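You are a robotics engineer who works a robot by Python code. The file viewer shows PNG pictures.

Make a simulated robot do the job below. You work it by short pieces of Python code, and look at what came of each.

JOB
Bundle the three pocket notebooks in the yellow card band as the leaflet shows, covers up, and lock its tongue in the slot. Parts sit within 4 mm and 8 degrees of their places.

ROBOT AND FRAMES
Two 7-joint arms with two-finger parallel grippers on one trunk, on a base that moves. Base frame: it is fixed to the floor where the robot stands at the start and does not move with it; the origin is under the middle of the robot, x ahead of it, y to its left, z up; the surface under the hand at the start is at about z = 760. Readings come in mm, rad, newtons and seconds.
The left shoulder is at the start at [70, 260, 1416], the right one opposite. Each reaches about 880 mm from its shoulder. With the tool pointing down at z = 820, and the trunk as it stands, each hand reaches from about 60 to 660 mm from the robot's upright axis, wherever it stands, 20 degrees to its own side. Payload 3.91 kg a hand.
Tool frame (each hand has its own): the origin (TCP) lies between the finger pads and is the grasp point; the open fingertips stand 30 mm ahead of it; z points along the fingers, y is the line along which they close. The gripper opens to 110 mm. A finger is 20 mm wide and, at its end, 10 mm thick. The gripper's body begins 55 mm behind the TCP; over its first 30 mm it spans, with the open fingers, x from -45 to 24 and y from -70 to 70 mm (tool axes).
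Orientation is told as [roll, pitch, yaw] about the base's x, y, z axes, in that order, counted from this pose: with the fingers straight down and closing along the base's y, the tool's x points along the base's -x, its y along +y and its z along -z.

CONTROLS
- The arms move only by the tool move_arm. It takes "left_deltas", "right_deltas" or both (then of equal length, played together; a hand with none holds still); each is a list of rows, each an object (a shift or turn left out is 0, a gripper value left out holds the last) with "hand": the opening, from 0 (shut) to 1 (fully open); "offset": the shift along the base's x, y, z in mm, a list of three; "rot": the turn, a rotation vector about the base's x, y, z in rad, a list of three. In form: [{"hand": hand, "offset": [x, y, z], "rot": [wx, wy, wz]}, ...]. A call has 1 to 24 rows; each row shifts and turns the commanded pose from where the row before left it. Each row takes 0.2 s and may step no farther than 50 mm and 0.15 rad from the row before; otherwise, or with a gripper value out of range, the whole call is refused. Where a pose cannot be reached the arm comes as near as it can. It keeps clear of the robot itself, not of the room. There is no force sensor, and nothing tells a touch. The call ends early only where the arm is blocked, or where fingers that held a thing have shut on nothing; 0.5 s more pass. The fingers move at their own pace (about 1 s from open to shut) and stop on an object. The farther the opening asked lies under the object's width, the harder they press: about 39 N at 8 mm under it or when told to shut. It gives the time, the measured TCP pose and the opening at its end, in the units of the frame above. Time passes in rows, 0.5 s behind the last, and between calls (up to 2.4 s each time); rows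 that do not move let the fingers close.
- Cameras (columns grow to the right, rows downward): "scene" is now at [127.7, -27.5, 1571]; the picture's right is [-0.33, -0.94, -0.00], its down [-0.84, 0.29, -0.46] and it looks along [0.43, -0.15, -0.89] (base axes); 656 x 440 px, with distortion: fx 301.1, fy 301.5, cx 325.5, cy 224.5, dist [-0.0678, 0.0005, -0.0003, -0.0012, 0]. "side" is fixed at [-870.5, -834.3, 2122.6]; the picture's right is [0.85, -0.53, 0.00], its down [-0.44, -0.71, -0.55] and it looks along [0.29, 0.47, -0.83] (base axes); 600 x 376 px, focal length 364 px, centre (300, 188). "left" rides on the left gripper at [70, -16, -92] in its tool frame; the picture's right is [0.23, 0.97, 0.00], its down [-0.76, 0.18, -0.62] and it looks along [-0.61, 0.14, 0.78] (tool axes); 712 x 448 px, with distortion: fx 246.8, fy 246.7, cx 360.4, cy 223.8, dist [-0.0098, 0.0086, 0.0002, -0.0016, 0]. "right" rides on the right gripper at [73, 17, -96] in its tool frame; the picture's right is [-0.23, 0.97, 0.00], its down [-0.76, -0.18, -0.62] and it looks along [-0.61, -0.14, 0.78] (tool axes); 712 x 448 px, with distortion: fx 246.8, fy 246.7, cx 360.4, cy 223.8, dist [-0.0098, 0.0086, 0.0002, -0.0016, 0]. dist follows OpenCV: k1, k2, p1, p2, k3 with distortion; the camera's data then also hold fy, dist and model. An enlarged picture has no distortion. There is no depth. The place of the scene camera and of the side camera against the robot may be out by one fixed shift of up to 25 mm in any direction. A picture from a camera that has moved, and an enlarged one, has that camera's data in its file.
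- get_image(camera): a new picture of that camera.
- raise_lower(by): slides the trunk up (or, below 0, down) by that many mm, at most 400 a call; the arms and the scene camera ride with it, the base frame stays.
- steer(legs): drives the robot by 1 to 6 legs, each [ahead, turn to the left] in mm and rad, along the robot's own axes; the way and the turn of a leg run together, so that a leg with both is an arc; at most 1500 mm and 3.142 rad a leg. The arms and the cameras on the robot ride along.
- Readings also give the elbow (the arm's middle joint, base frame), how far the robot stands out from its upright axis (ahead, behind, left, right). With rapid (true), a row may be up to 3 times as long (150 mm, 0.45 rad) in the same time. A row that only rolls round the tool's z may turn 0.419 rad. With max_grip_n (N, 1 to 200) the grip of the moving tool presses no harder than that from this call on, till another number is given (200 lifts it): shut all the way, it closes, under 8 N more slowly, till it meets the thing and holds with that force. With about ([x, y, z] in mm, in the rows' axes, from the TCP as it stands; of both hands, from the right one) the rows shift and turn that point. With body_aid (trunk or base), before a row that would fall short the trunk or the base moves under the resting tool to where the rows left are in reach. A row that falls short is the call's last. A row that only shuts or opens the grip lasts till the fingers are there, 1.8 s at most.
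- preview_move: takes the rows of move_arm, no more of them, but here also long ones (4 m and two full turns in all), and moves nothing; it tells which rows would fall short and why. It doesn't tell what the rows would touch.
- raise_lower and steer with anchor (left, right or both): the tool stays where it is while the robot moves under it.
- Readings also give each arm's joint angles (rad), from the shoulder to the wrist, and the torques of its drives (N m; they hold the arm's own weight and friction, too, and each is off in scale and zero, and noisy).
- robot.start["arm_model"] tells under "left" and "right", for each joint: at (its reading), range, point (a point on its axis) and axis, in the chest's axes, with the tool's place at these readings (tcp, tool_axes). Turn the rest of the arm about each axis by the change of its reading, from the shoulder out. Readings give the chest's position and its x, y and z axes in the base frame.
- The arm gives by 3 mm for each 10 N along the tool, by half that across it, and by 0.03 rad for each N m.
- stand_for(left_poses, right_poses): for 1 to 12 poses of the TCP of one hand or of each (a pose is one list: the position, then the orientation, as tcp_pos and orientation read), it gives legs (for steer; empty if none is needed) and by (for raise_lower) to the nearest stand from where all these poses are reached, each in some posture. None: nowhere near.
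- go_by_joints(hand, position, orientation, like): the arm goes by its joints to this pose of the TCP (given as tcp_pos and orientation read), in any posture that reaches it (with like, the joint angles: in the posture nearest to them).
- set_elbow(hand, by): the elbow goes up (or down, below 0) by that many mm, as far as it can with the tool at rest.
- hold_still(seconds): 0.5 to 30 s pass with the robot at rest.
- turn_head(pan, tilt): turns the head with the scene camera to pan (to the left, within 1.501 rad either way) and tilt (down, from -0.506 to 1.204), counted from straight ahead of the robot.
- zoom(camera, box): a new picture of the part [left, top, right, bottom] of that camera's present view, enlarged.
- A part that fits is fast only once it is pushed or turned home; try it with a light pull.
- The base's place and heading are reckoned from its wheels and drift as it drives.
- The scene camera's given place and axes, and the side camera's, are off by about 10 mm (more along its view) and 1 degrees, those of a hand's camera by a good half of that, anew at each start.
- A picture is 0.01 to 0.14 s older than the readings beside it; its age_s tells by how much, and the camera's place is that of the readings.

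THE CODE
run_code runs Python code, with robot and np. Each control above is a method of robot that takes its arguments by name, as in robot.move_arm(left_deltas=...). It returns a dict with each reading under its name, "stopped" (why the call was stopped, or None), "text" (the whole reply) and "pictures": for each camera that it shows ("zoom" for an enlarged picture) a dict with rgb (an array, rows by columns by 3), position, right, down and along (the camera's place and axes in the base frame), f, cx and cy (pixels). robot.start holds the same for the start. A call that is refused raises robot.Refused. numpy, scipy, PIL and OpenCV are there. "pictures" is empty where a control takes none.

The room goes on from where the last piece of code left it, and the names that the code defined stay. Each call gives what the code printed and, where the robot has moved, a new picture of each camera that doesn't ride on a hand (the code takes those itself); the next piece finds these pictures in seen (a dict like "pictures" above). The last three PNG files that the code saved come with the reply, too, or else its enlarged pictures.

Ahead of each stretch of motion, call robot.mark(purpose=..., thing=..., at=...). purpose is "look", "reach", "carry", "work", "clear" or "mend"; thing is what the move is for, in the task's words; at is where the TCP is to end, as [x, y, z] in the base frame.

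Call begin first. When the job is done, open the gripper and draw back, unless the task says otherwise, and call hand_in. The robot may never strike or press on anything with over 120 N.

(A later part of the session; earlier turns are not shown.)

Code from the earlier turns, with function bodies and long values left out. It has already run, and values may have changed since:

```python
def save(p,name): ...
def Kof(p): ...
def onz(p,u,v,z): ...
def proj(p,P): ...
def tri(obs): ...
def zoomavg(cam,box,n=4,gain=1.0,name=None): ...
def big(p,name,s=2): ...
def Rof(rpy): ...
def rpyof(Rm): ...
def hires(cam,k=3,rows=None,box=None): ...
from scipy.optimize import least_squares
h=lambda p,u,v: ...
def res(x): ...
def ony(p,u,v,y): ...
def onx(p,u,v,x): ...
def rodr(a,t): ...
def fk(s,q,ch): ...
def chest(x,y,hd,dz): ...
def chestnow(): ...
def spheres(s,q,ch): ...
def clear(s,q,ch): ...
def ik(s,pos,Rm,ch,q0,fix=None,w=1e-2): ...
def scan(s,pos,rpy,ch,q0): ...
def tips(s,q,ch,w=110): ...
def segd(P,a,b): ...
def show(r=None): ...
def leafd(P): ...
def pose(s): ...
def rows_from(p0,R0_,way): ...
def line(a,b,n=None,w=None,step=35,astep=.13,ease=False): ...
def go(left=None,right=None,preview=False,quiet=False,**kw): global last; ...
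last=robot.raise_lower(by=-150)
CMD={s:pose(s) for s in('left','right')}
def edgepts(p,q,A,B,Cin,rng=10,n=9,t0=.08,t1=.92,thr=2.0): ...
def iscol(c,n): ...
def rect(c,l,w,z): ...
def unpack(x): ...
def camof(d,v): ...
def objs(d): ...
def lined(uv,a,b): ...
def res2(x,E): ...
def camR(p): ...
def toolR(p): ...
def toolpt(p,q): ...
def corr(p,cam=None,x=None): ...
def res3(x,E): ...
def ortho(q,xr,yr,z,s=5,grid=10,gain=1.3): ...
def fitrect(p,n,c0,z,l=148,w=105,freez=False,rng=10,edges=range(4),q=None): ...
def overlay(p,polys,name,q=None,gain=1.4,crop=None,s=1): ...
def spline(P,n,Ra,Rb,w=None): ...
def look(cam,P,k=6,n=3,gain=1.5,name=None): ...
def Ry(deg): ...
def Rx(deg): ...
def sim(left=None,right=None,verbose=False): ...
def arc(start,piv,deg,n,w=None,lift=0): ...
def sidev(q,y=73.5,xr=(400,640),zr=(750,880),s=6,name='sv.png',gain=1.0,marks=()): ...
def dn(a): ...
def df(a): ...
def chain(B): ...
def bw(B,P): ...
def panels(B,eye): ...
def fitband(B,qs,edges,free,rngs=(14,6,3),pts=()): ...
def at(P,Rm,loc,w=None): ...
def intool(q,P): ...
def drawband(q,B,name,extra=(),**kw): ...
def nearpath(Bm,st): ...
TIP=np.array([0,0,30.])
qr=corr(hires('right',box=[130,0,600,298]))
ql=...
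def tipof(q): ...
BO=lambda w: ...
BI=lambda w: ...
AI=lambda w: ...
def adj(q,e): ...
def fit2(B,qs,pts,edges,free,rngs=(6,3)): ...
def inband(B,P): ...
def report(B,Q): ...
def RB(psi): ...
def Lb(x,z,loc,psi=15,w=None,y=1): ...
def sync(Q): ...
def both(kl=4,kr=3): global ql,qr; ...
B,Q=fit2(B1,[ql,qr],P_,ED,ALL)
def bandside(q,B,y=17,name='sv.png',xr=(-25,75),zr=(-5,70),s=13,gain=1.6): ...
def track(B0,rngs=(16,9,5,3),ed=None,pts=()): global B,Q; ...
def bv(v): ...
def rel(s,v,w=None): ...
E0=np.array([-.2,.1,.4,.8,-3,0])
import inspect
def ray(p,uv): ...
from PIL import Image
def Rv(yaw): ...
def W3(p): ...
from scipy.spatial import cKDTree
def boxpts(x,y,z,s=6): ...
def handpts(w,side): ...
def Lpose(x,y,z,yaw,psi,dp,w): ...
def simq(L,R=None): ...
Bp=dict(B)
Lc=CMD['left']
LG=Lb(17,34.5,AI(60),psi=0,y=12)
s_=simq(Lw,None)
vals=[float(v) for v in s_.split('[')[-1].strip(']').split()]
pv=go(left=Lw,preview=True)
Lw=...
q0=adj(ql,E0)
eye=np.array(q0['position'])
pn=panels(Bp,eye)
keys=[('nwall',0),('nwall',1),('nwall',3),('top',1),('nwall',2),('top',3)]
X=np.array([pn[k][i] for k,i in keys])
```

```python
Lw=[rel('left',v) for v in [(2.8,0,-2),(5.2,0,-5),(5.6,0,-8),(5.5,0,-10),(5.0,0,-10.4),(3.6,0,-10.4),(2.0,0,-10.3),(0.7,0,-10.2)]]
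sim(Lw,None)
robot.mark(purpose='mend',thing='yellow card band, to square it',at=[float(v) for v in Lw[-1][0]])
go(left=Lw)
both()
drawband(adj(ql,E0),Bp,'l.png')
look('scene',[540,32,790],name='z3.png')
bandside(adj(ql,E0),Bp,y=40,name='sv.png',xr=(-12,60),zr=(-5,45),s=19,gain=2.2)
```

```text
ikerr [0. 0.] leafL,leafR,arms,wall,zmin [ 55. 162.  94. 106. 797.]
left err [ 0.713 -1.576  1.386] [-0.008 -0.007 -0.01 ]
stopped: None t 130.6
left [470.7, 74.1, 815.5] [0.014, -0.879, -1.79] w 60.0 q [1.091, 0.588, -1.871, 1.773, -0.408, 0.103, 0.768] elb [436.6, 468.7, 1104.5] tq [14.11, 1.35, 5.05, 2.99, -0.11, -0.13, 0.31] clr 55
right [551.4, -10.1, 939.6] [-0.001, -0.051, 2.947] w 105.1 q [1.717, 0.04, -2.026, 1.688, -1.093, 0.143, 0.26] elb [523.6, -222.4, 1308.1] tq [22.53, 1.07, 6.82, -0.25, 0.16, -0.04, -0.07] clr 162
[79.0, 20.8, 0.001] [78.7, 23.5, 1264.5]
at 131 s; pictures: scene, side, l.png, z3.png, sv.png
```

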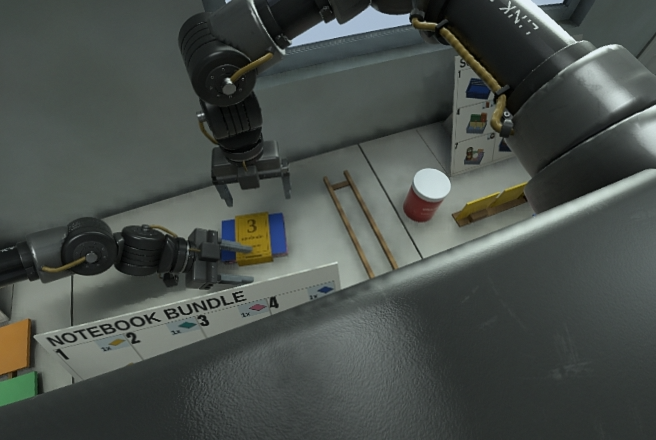

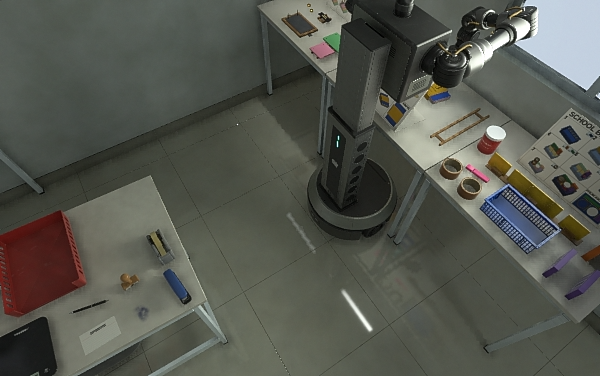

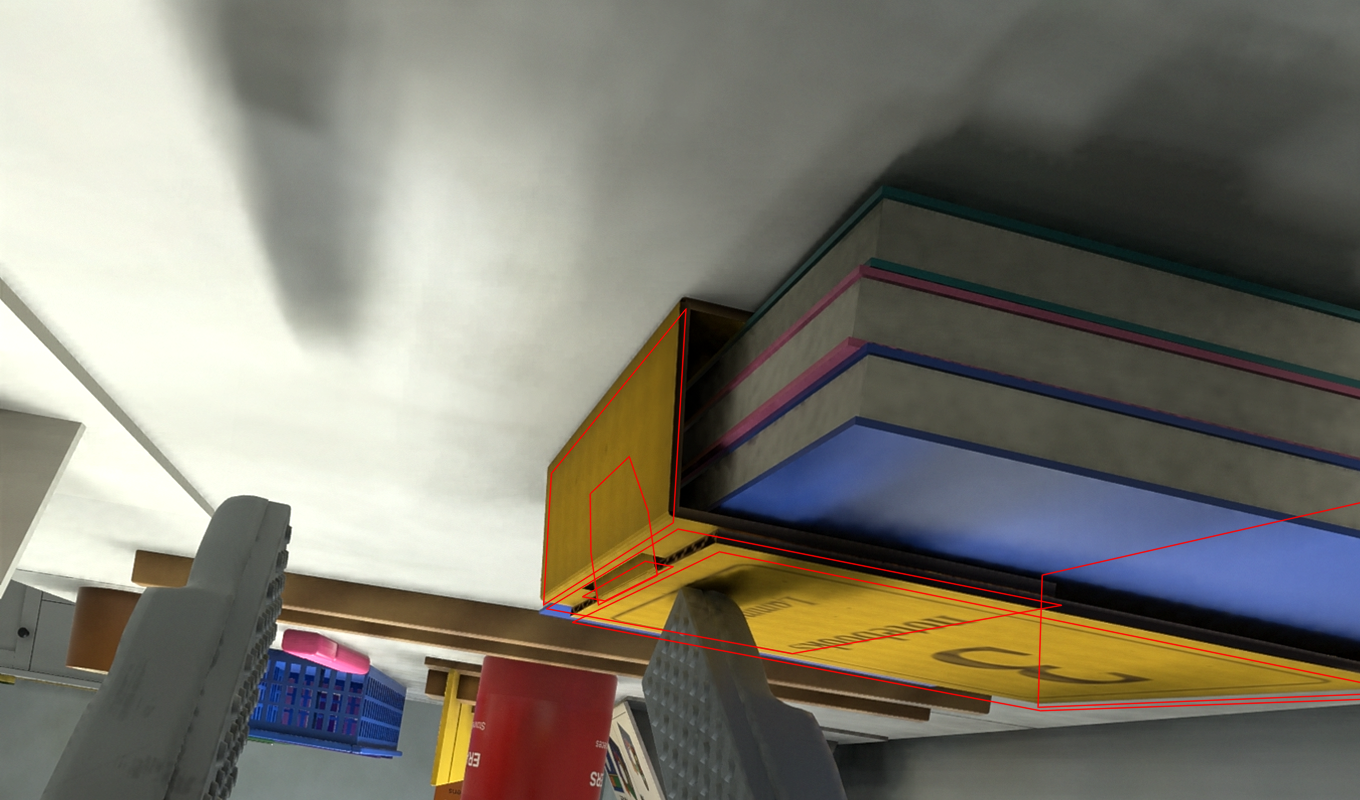

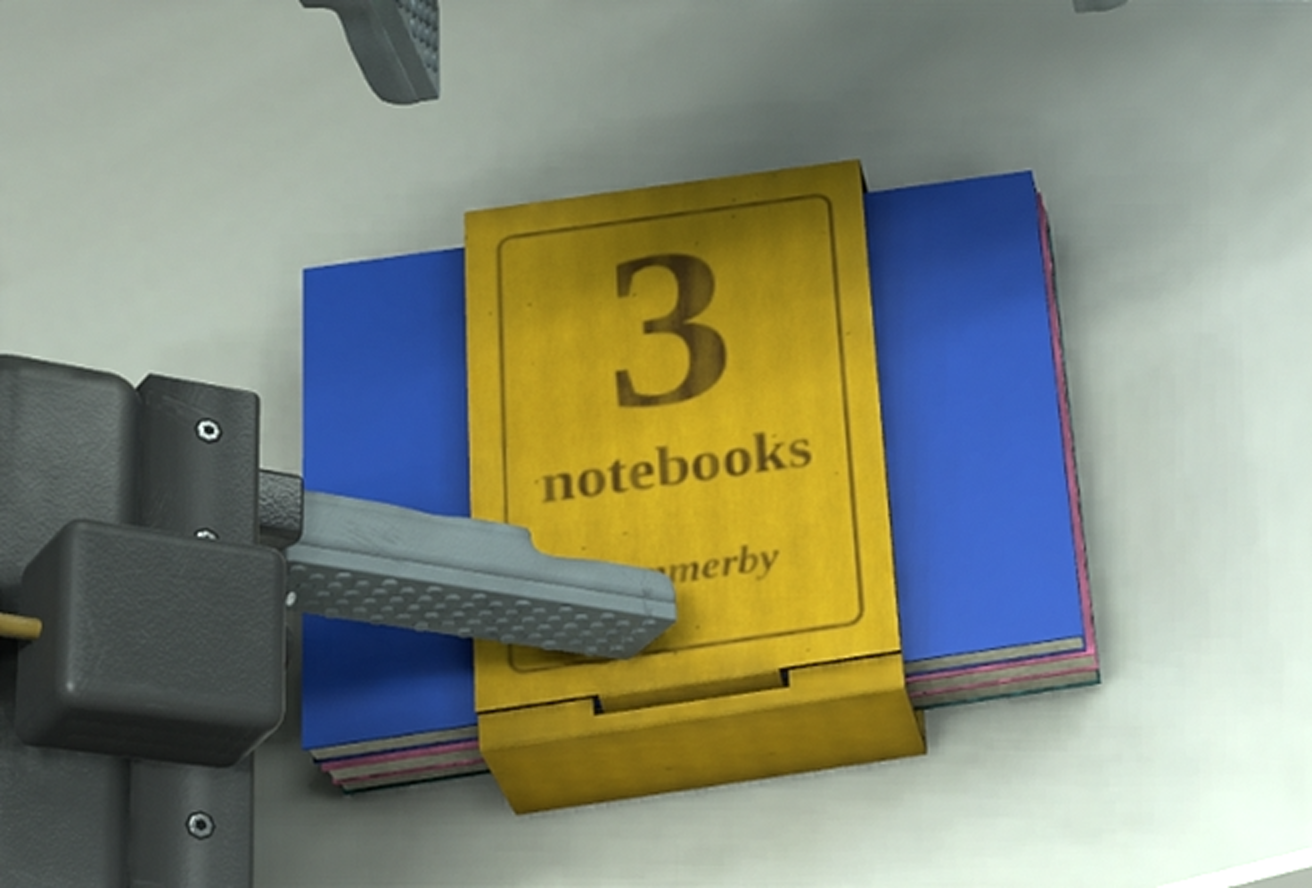

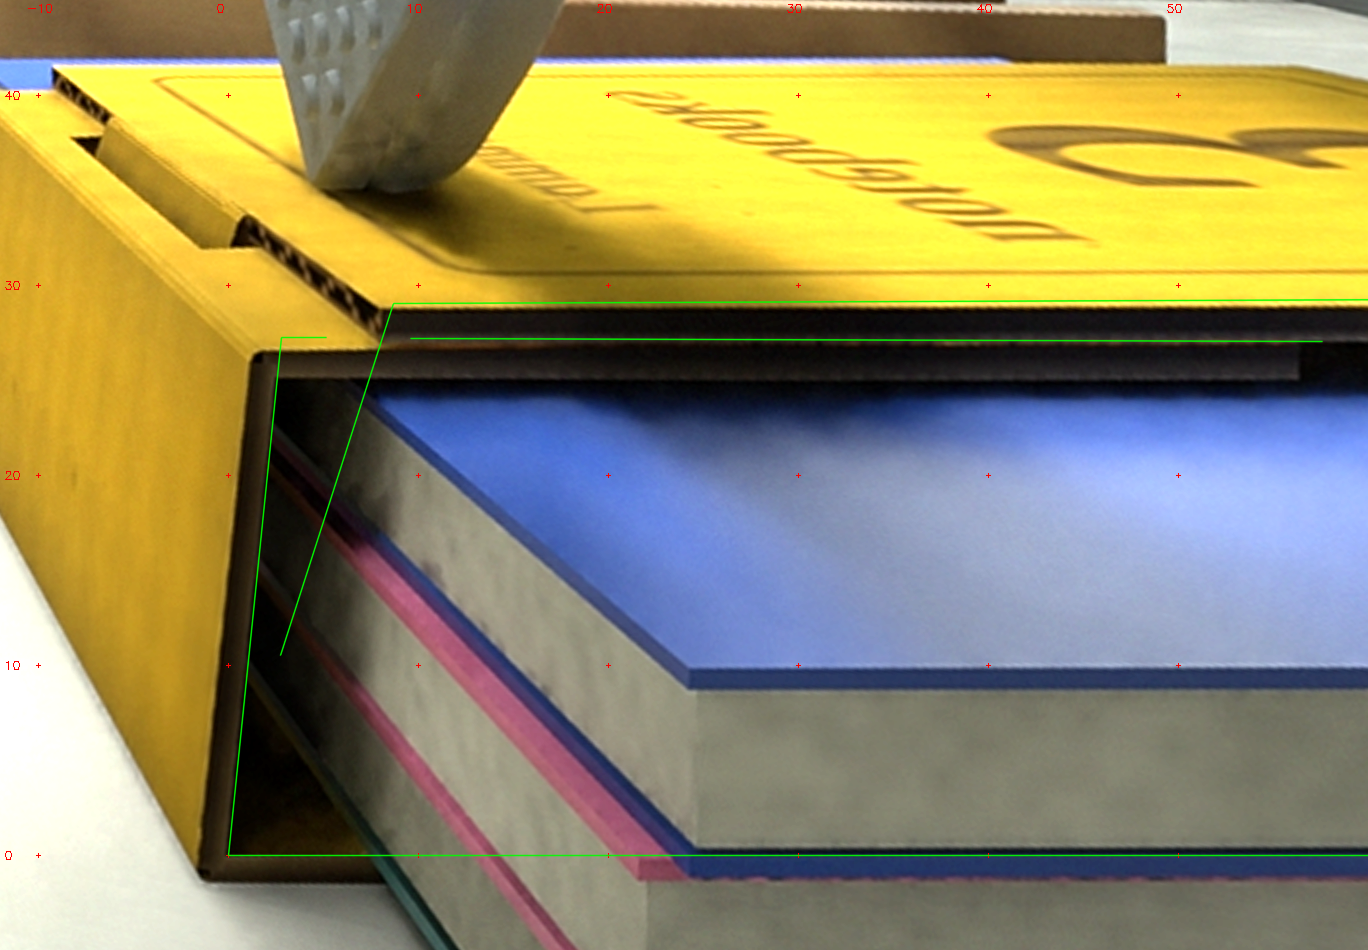

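```python
Lc=CMD['left']; Rc=CMD['right']
LG=Lpose(12,30,38.8,12,5,-6,60)
Lw=[rel('left',(0.5,0,3)),rel('left',(0.5,1,7.5))]
Lw+=line(Lw[-1][:2],LG[:2],n=4)
Lw+=[Lw[-1]]*3
R_=Rv(B['yaw'])
Rw=spline([Rc[0],W3((71,-12,125)),W3((70,-1,84)),W3((70,0,64))],9,Rc[1],R_,w=90)
for a,b in zip(Lw,Rw):
    T_=cKDTree(handpts(95,'right')@b[1].T+b[0]); print(round(T_.query(handpts(60,'left')@a[1].T+a[0])[0].min()),np.round(inband(B,a[0]+a[1]@AI(60)),1),end=' ')
s_=simq(Lw,Rw); print(s_); vals=[float(v) for v in s_.split('[')[-1].strip(']').split()]
pv=go(left=Lw,right=Rw,preview=True); print(pv)
if 'every row is in reach' in str(pv) and min(vals[:4])>14:
    robot.mark(purpose='mend',thing='yellow card band, to square it',at=[float(v) for v in W3((70,0,57))])
    go(left=Lw,right=Rw)
    both()
    drawband(adj(ql,E0),Bp,'l.png')
    drawband(qr,Bp,'r.png')
    bandside(adj(ql,E0),Bp,y=40,name='sv.png',xr=(-10,125),zr=(-10,58),s=10,gain=1.6)
```

```text
62 [[13.  12.  29.8]] 48 [[13.  13.  34.3]] 39 [[12.8 17.2 35.5]] 29 [[12.6 21.5 36.6]] 27 [[12.3 25.7 37.7]] 30 [[12.  30.  38.8]] 28 [[12.  30.  38.8]] 22 [[12.  30.  38.8]] 19 [[12.  30.  38.8]] ikerr [0. 0.] leafL,leafR,arms,wall,zmin [ 40. 146.  17. 107. 798.]
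every row is in reach
left err [-1.317 -1.83   0.362] [ 0.001 -0.002 -0.01 ]
right err [-0.014 -0.563  1.   ] [-0.004  0.002 -0.   ]
stopped: None t 132.8
left [469.9, 88.4, 827.1] [-0.152, -0.971, -1.444] w 60.0 q [1.019, 0.691, -1.833, 1.845, -0.281, 0.077, 0.901] elb [409.1, 500.3, 1095.9] tq [14.88, 1.38, 8.31, 4.62, 1.42, 0.81, 0.2] clr 42
right [550.1, 29.7, 825.6] [0.004, -0.001, 2.943] w 88.9 q [1.504, -0.129, -2.161, 1.428, -0.99, 0.014, 0.208] elb [519.3, -160.6, 1221.8] tq [21.75, -0.8, 6.07, 0.17, 0.15, -0.15, -0.08] clr 147
[79.0, 20.8, 0.001] [80.0, 24.0, 1262.0]
at 133 s; pictures: scene, side, l.png, r.png, sv.png
```

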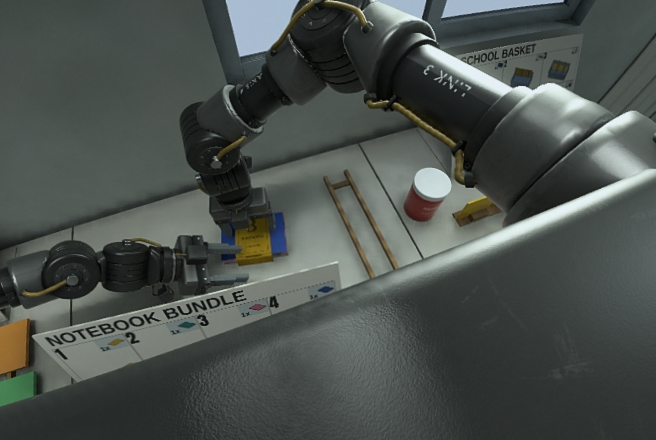

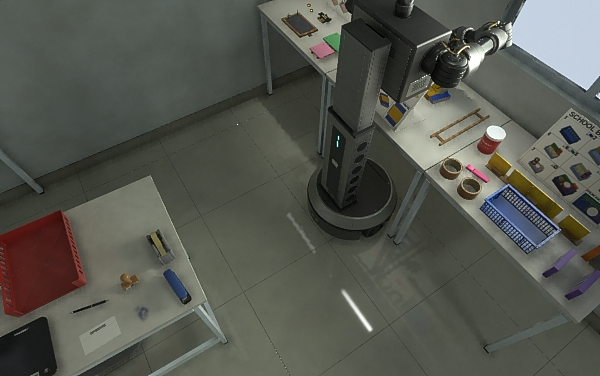

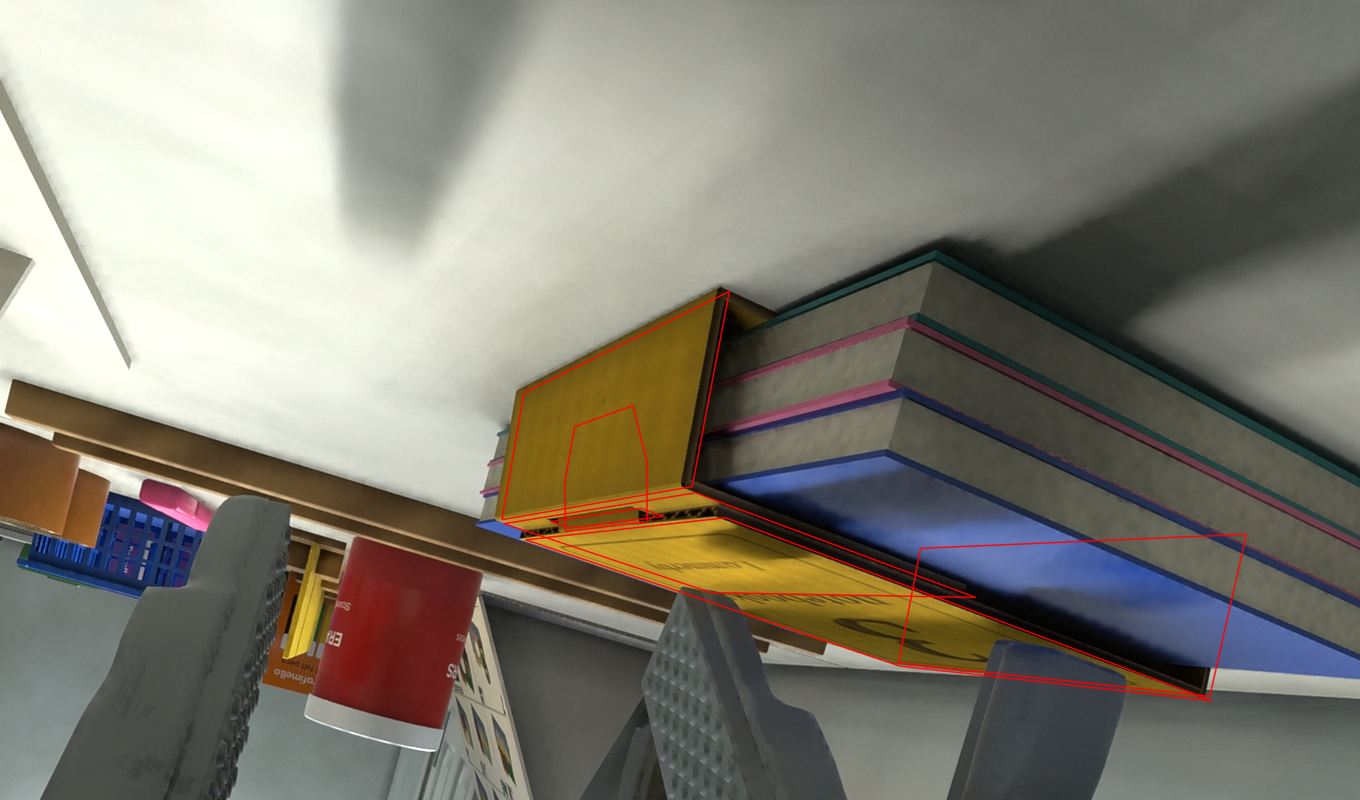

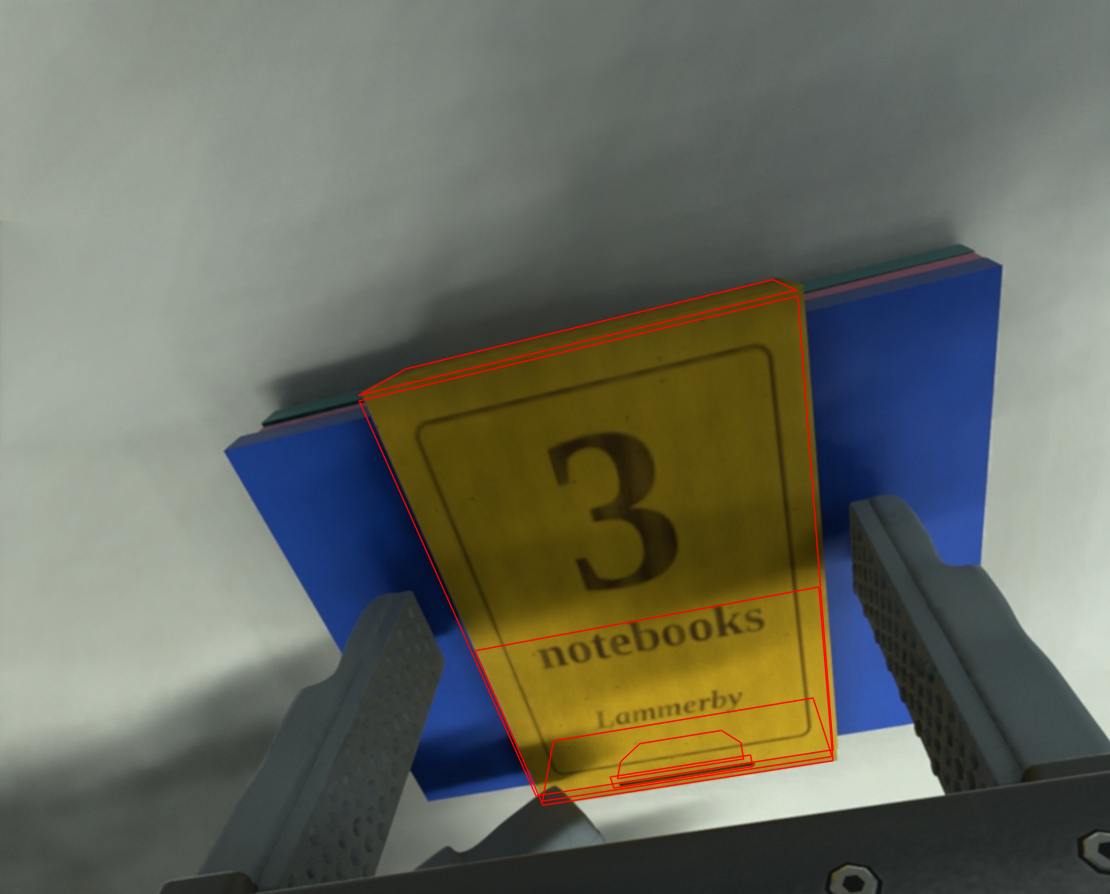

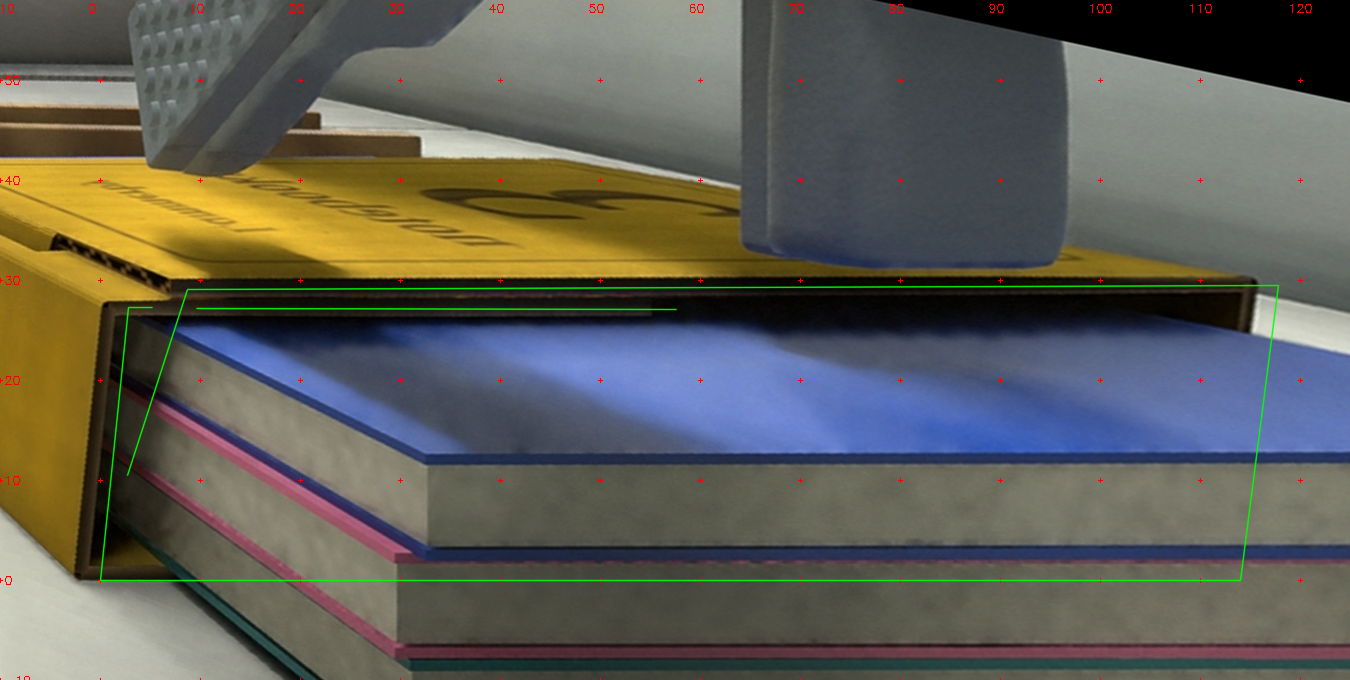

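```python
def pnp(q,pts,Bx):
    pn=panels(Bx,np.array(q['position']))
    X=np.array([pn[k][i] if isinstance(k,str) else W3(k) for k,i,_ in pts]); uv=np.array([p[2] for p in pts],float)
    r=least_squares(lambda t:(np.array([np.ravel(proj(q,x-t)) for x in X])-uv).ravel(),np.zeros(3))
    print('shift',np.round(r.x,2),'res',np.round(r.fun)); return r.x
tr=pnp(qr,[('top',0,(364,394)),('top',3,(803,286)),('flap',3,(837,761)),((113.1,74,24.75),0,(225,451)),((113.1,-74,24.75),0,(1002,265)),((8.1,74,24.75),0,(428,801))],Bp)
print('R tip',inband(Bp,qr['tcp']+tr+qr['Rt']@TIP))
q0=adj(ql,E0)
tl=pnp(q0,[('nwall',0,(721,289)),('nwall',1,(683,485)),('nwall',3,(517,388)),('top',1,(716,518)),('top',0,(1204,696))],Bp)
print('L AI',inband(Bp,q0['tcp']+tl+q0['Rt']@AI(60)))
```

```text
shift [-0.37  1.46 -0.27] res [-0.  2.  2.  4.  1. -3. -2. -3. -0. -1. -1. -1.]
R tip [[69.409  0.68  34.729]]
shift [ 1.23  0.3  -0.01] res [-1. -0.  0. -1.  1.  3.  0. -3. -0.  2.]
L AI [[11.971 28.279 39.641]]
at 133 s; pictures: none, as the robot has not moved
```

```python
Rw=[rel('right',(0.4,-0.3,-3)),rel('right',(0.9,-0.6,-6.4)),rel('right',(1,-0.7,-8)),rel('right',(1,-0.7,-8),0)]
robot.mark(purpose='mend',thing='yellow card band, to square it',at=[float(v) for v in Rw[-1][0]])
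go(right=Rw,max_grip_n=15)
wr=last['right_gripper_width']; print(wr)
if 76<wr<82:
    pr,Rr=CMD['right']; G1=(pr.copy(),Rr.copy())
    piv=pr+np.array(bv((47.4,0,-27.3)))
    def pit(a,dx,dz=0):
        M=rodr(np.array(bv((0,1,0))),a)
        return (piv+M@(G1[0]-piv)+np.array(bv((dx,0,dz))),M@G1[1],None)
    Rw=[pit(0.012,0),pit(0.03,0),pit(0.045,-0.6),pit(0.05,-2),pit(0.05,-3.5),pit(0.05,-4.5)]
    sim(None,Rw)
    go(right=Rw)
both()
drawband(adj(ql,E0),Bp,'l.png')
look('scene',[540,32,790],name='z3.png')
bandside(adj(ql,E0),Bp,y=40,name='sv.png',xr=(-10,125),zr=(-20,58),s=10,gain=1.8)
```

```text
right err [ 0.744  0.42  -0.1  ] [-0.004  0.002 -0.   ]
stopped: None t 134.6
left [469.9, 88.1, 827.1] [-0.152, -0.971, -1.444] w 60.0 q [1.019, 0.691, -1.833, 1.845, -0.281, 0.077, 0.901] elb [409.1, 500.3, 1095.9] tq [15.38, 1.01, 7.42, 5.23, 1.44, 0.6, 0.18] clr 42
right [551.7, 29.8, 816.5] [0.004, -0.001, 2.943] w 79.0 q [1.487, -0.133, -2.169, 1.405, -0.981, 0.012, 0.194] elb [518.3, -163.8, 1214.4] tq [21.38, -1.27, 5.84, -0.28, 0.16, -0.09, -0.1] clr 149
[79.0, 20.8, 0.001] [80.0, 23.6, 1262.0]
79.0
ikerr [0. 0.] leafL,leafR,arms,wall,zmin [ 42. 150.  14. 106. 798.]
right err [ 0.46  -0.285 -0.535] [-0.006 -0.006 -0.001]
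stopped: None t 136.1
left [470.0, 88.1, 827.0] [-0.152, -0.971, -1.444] w 60.0 q [1.019, 0.691, -1.833, 1.845, -0.281, 0.077, 0.901] elb [409.1, 500.3, 1095.9] tq [15.93, 1.65, 8.15, 5.65, 1.5, 0.67, 0.23] clr 42
right [548.4, 29.7, 818.4] [0.005, -0.043, 2.942] w 78.9 q [1.485, -0.126, -2.159, 1.393, -0.983, 0.056, 0.173] elb [518.6, -163.4, 1213.9] tq [21.13, -1.33, 6.55, 0.36, 0.38, 0.36, -0.08] clr 154
[79.0, 20.8, 0.001] [80.1, 23.7, 1262.0]
at 136 s; pictures: scene, side, l.png, z3.png, sv.png
```

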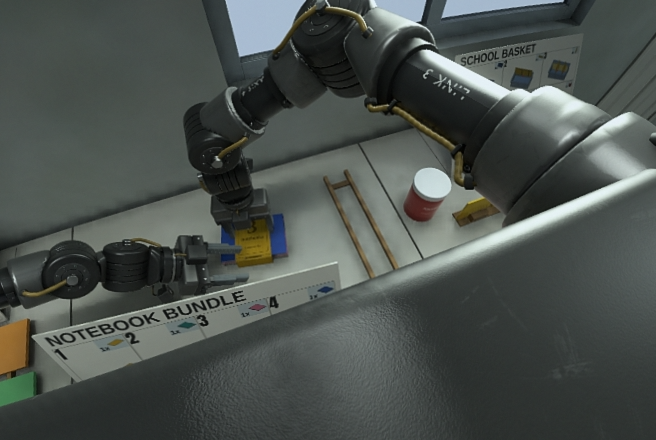

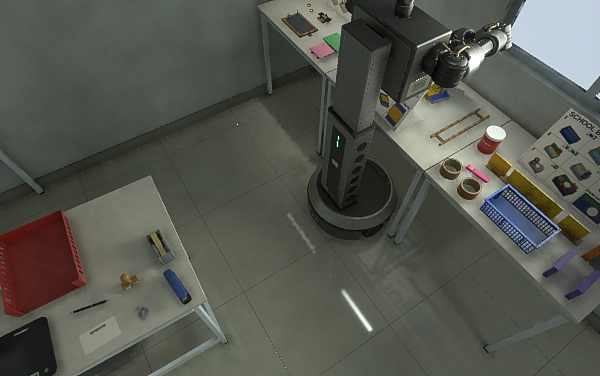

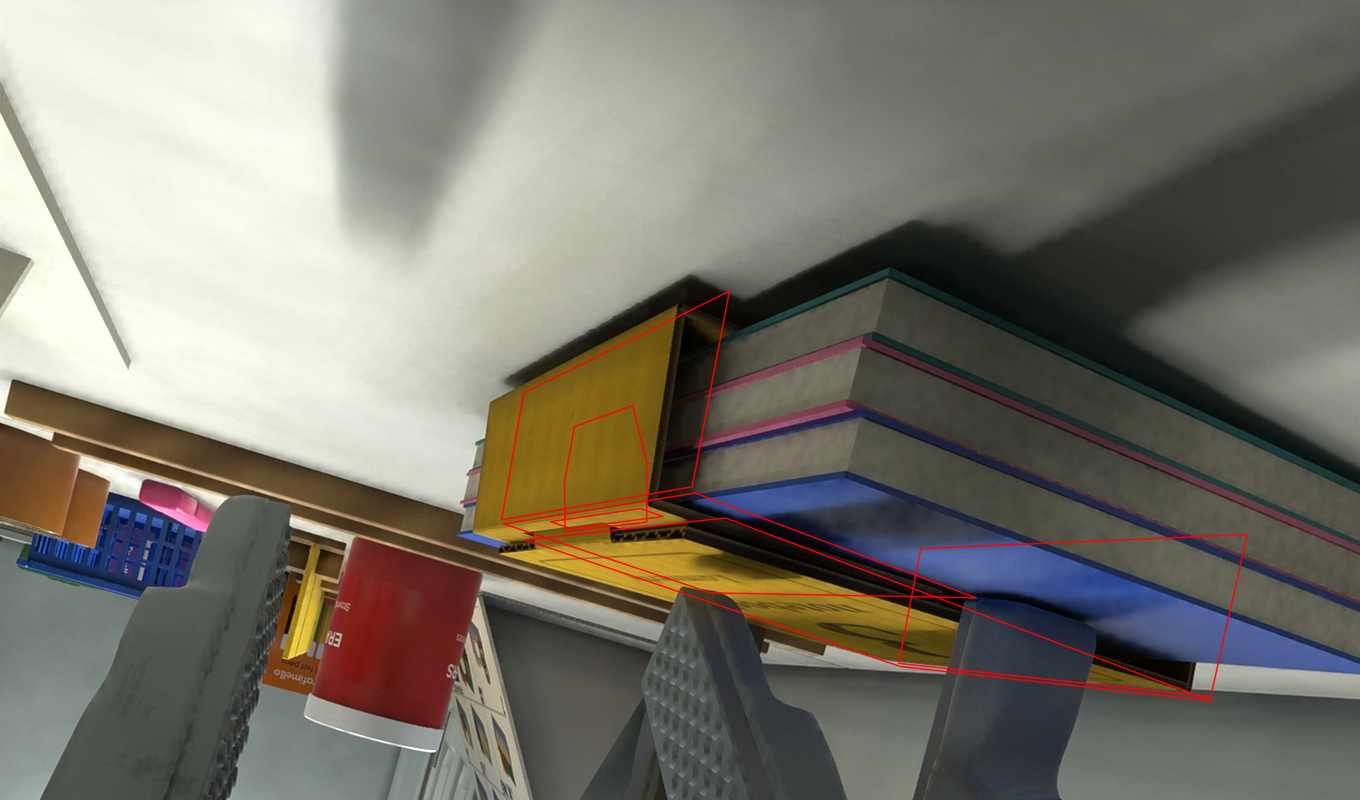

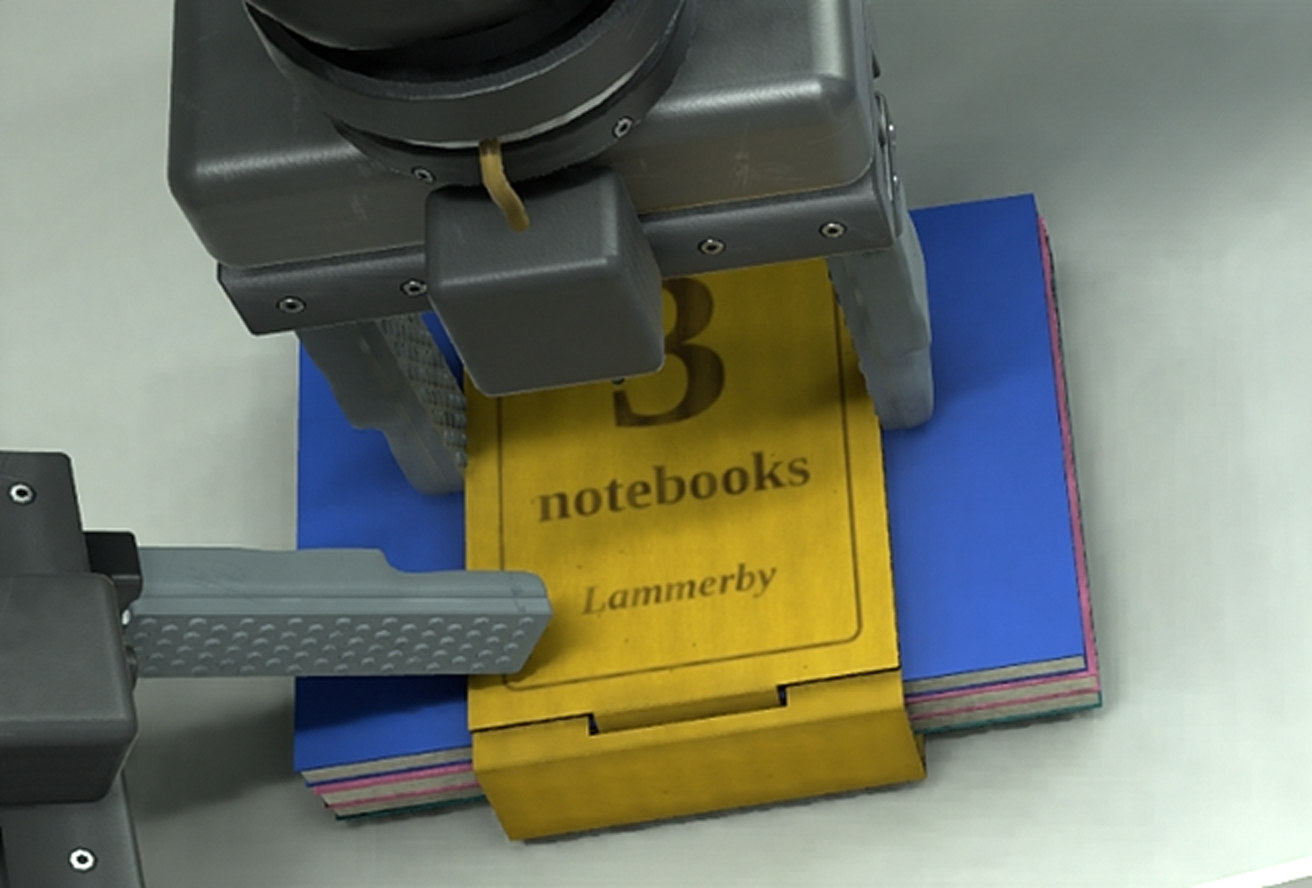

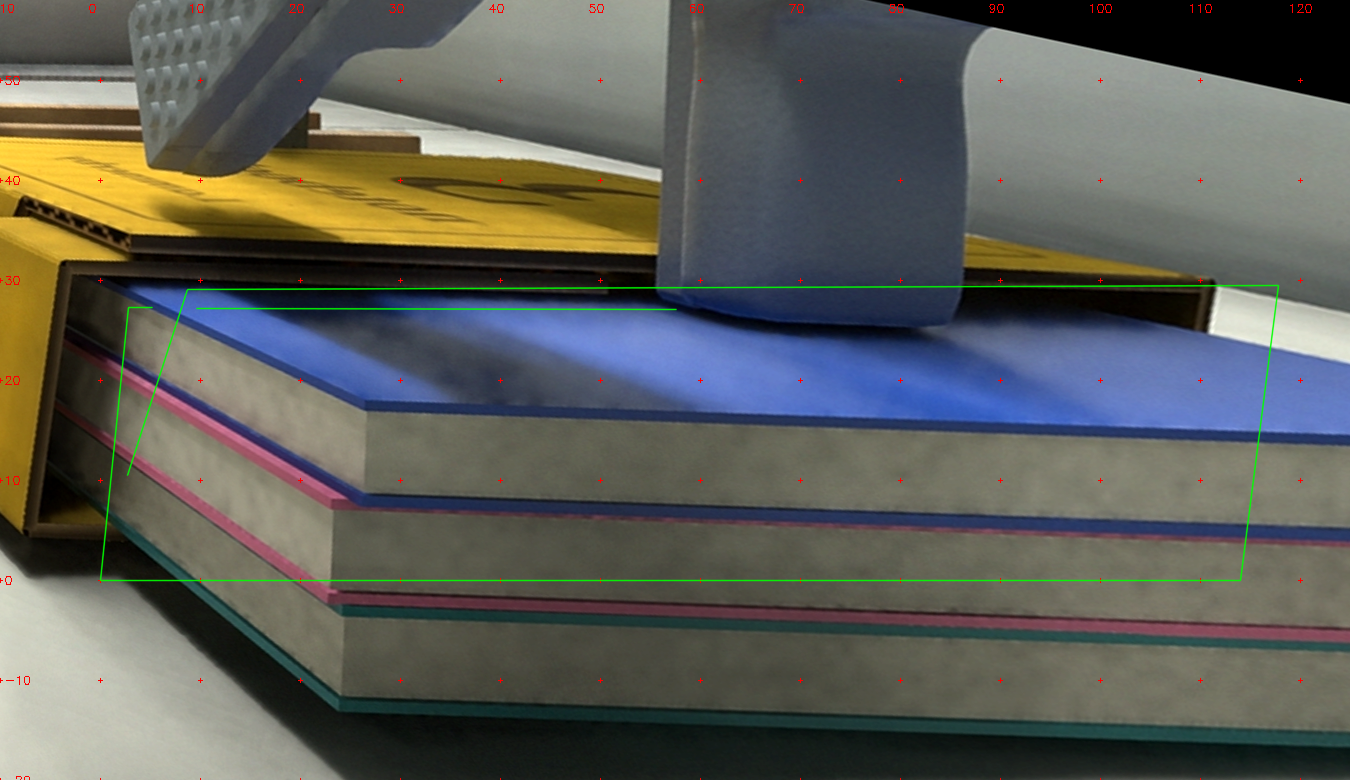

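```python
Rw=[pit(0.035,-4.3,1.7),pit(0.015,-4,4.0),pit(0.0,-3.8,5.6)]
sim(None,Rw)
robot.mark(purpose='work',thing='tongue of the yellow card band, light pull',at=[float(v) for v in Rw[-1][0]])
go(right=Rw)
both()
drawband(adj(ql,E0),Bp,'l.png')
look('scene',[540,32,790],name='z3.png')
bandside(adj(ql,E0),Bp,y=40,name='sv.png',xr=(-15,120),zr=(-20,58),s=10,gain=1.8)
```

```text
ikerr [0. 0.] leafL,leafR,arms,wall,zmin [ 42. 144.  13. 111. 798.]
right err [-0.131 -1.128 -0.7  ] [-0.    -0.002 -0.006]
stopped: None t 137.1
left [470.1, 88.0, 827.0] [-0.152, -0.971, -1.444] w 60.0 q [1.019, 0.691, -1.833, 1.845, -0.281, 0.077, 0.901] elb [409.1, 500.3, 1095.9] tq [15.73, 0.96, 7.79, 4.78, 1.38, 0.69, 0.17] clr 42
right [547.1, 29.0, 821.5] [0.0, 0.002, 2.937] w 78.9 q [1.492, -0.124, -2.157, 1.436, -0.99, -0.005, 0.215] elb [522.6, -165.7, 1213.7] tq [23.06, -0.44, 6.98, -0.13, 0.07, 0.02, -0.11] clr 144
[78.9, 20.8, 0.001] [80.1, 22.4, 1262.7]
at 137 s; pictures: scene, side, l.png, z3.png, sv.png
```

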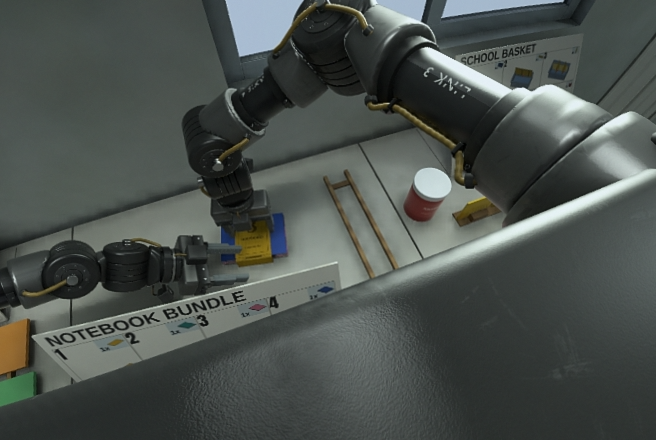

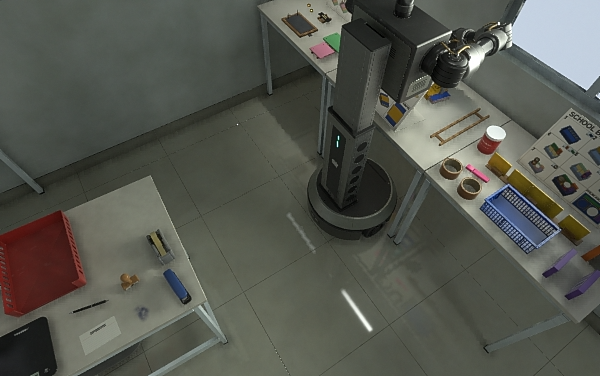

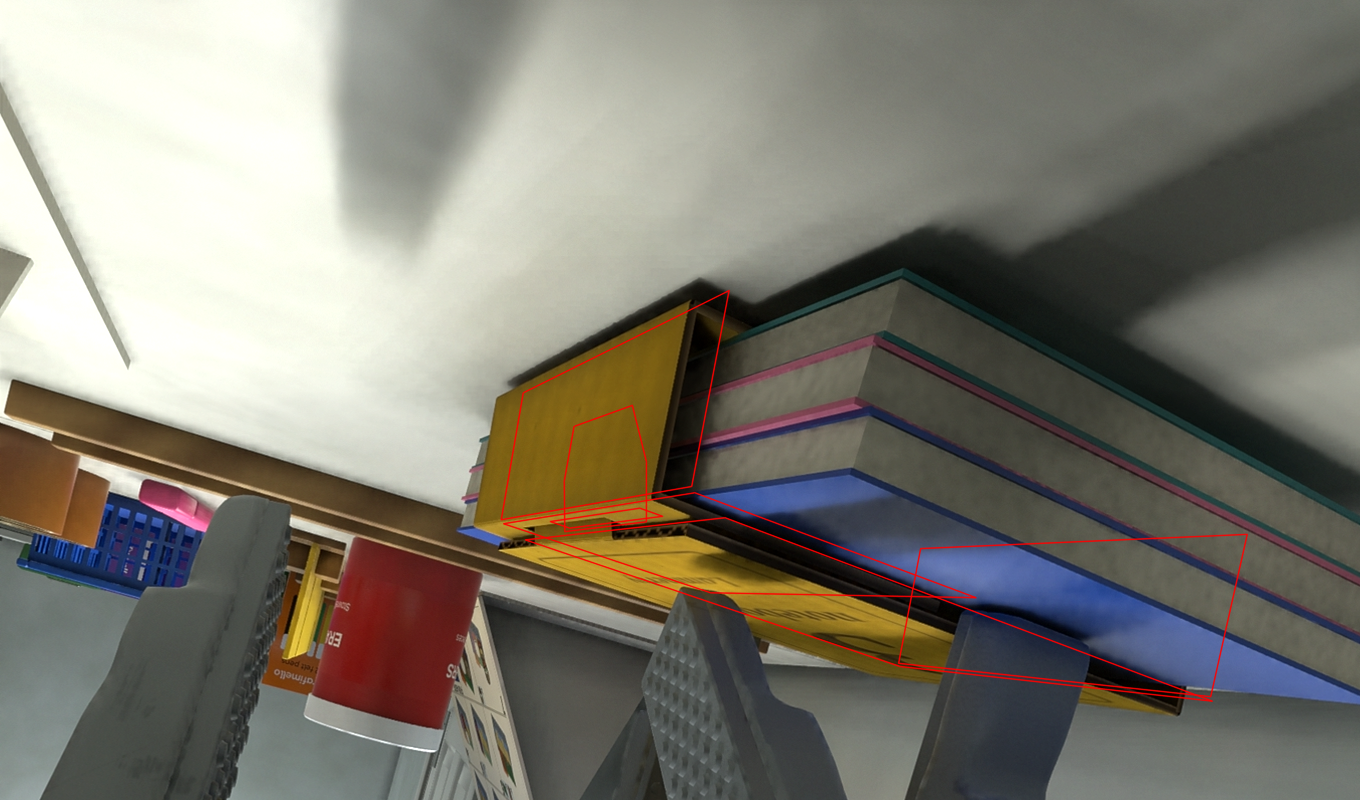

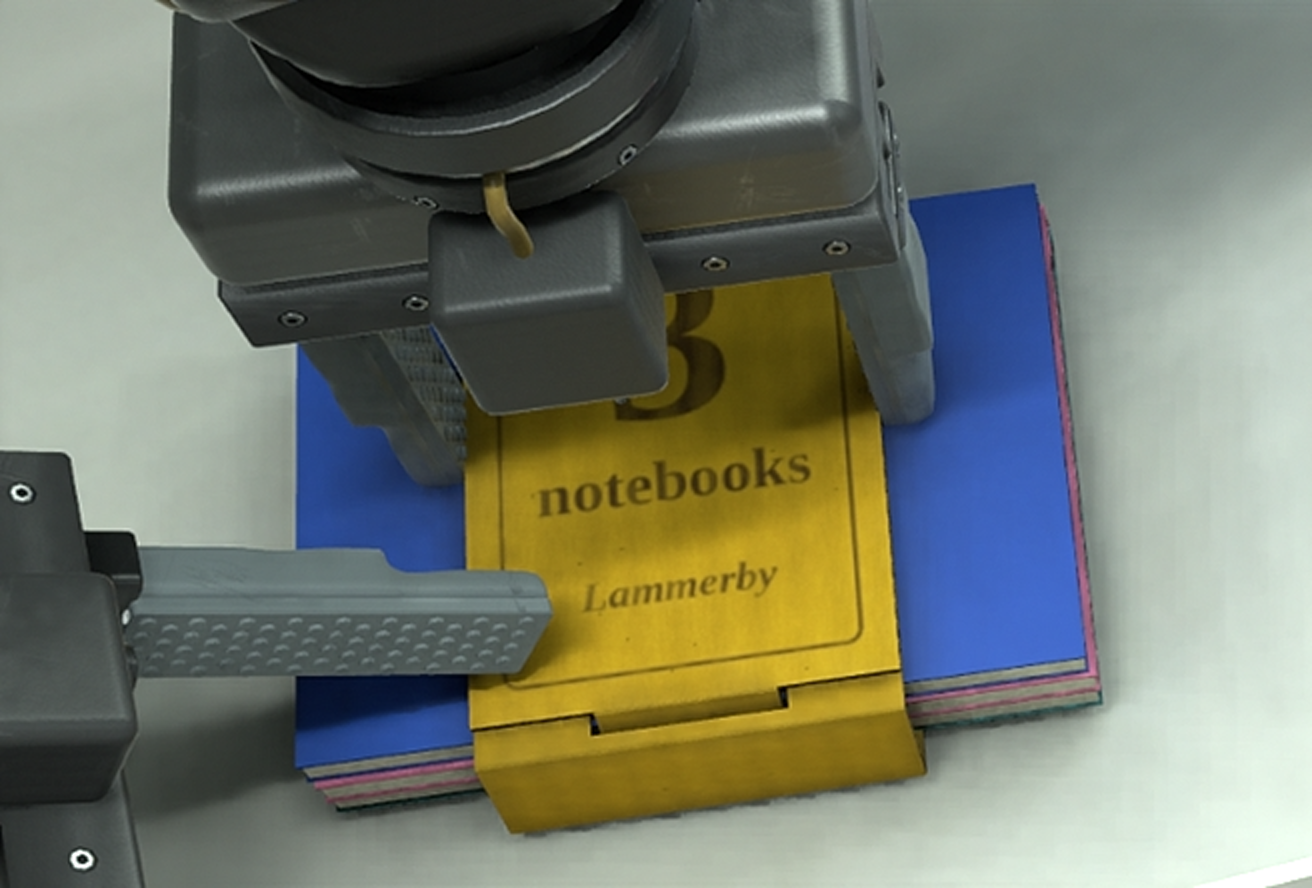

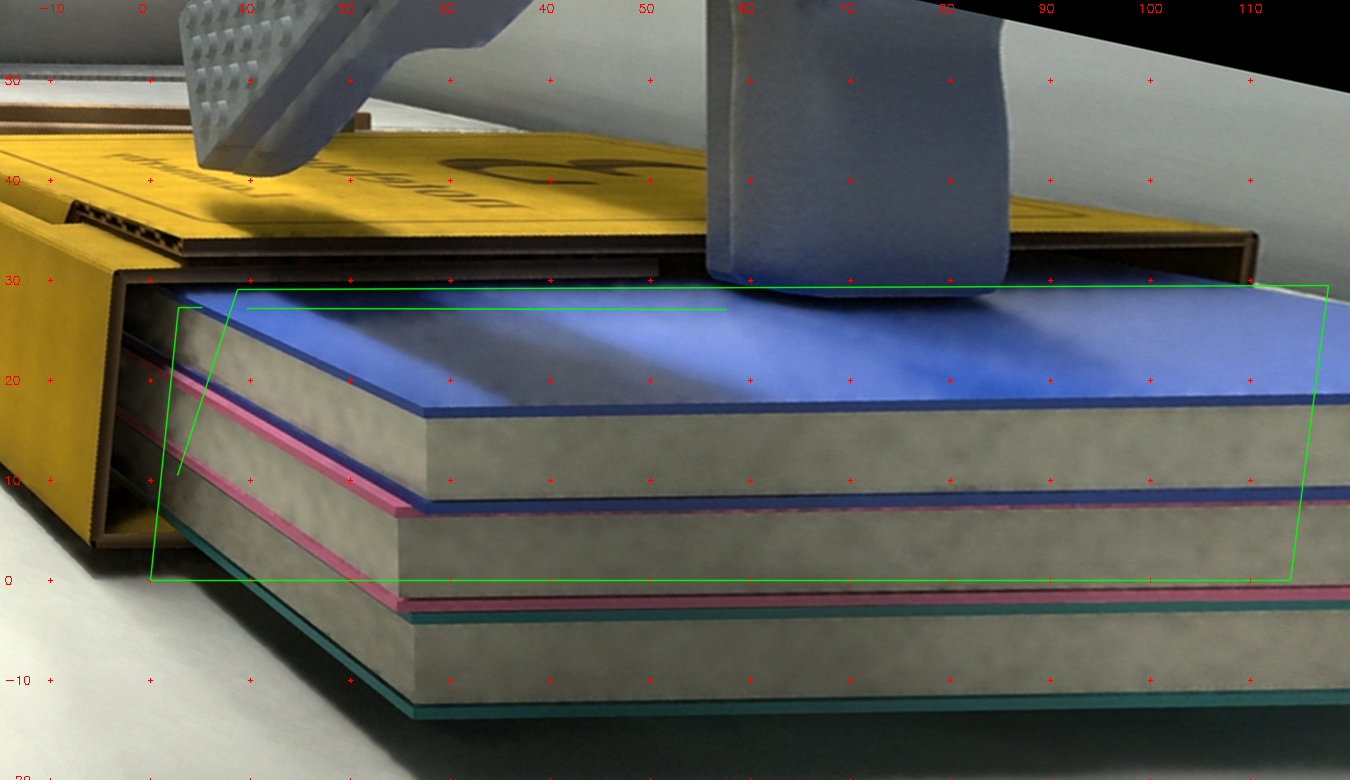

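```python
bandside(adj(ql,E0),Bp,y=40,name='sv0.png',xr=(-15,55),zr=(-3,42),s=19,gain=2.5)
_=robot.hold_still(seconds=2)
both()
bandside(adj(ql,E0),Bp,y=40,name='sv1.png',xr=(-15,55),zr=(-3,42),s=19,gain=2.5)
bandside(adj(ql,E0),Bp,y=40,name='sv.png',xr=(-15,120),zr=(-20,58),s=10,gain=1.8)
```

```text
at 139 s; pictures: scene, side, sv0.png, sv1.png, sv.png
```

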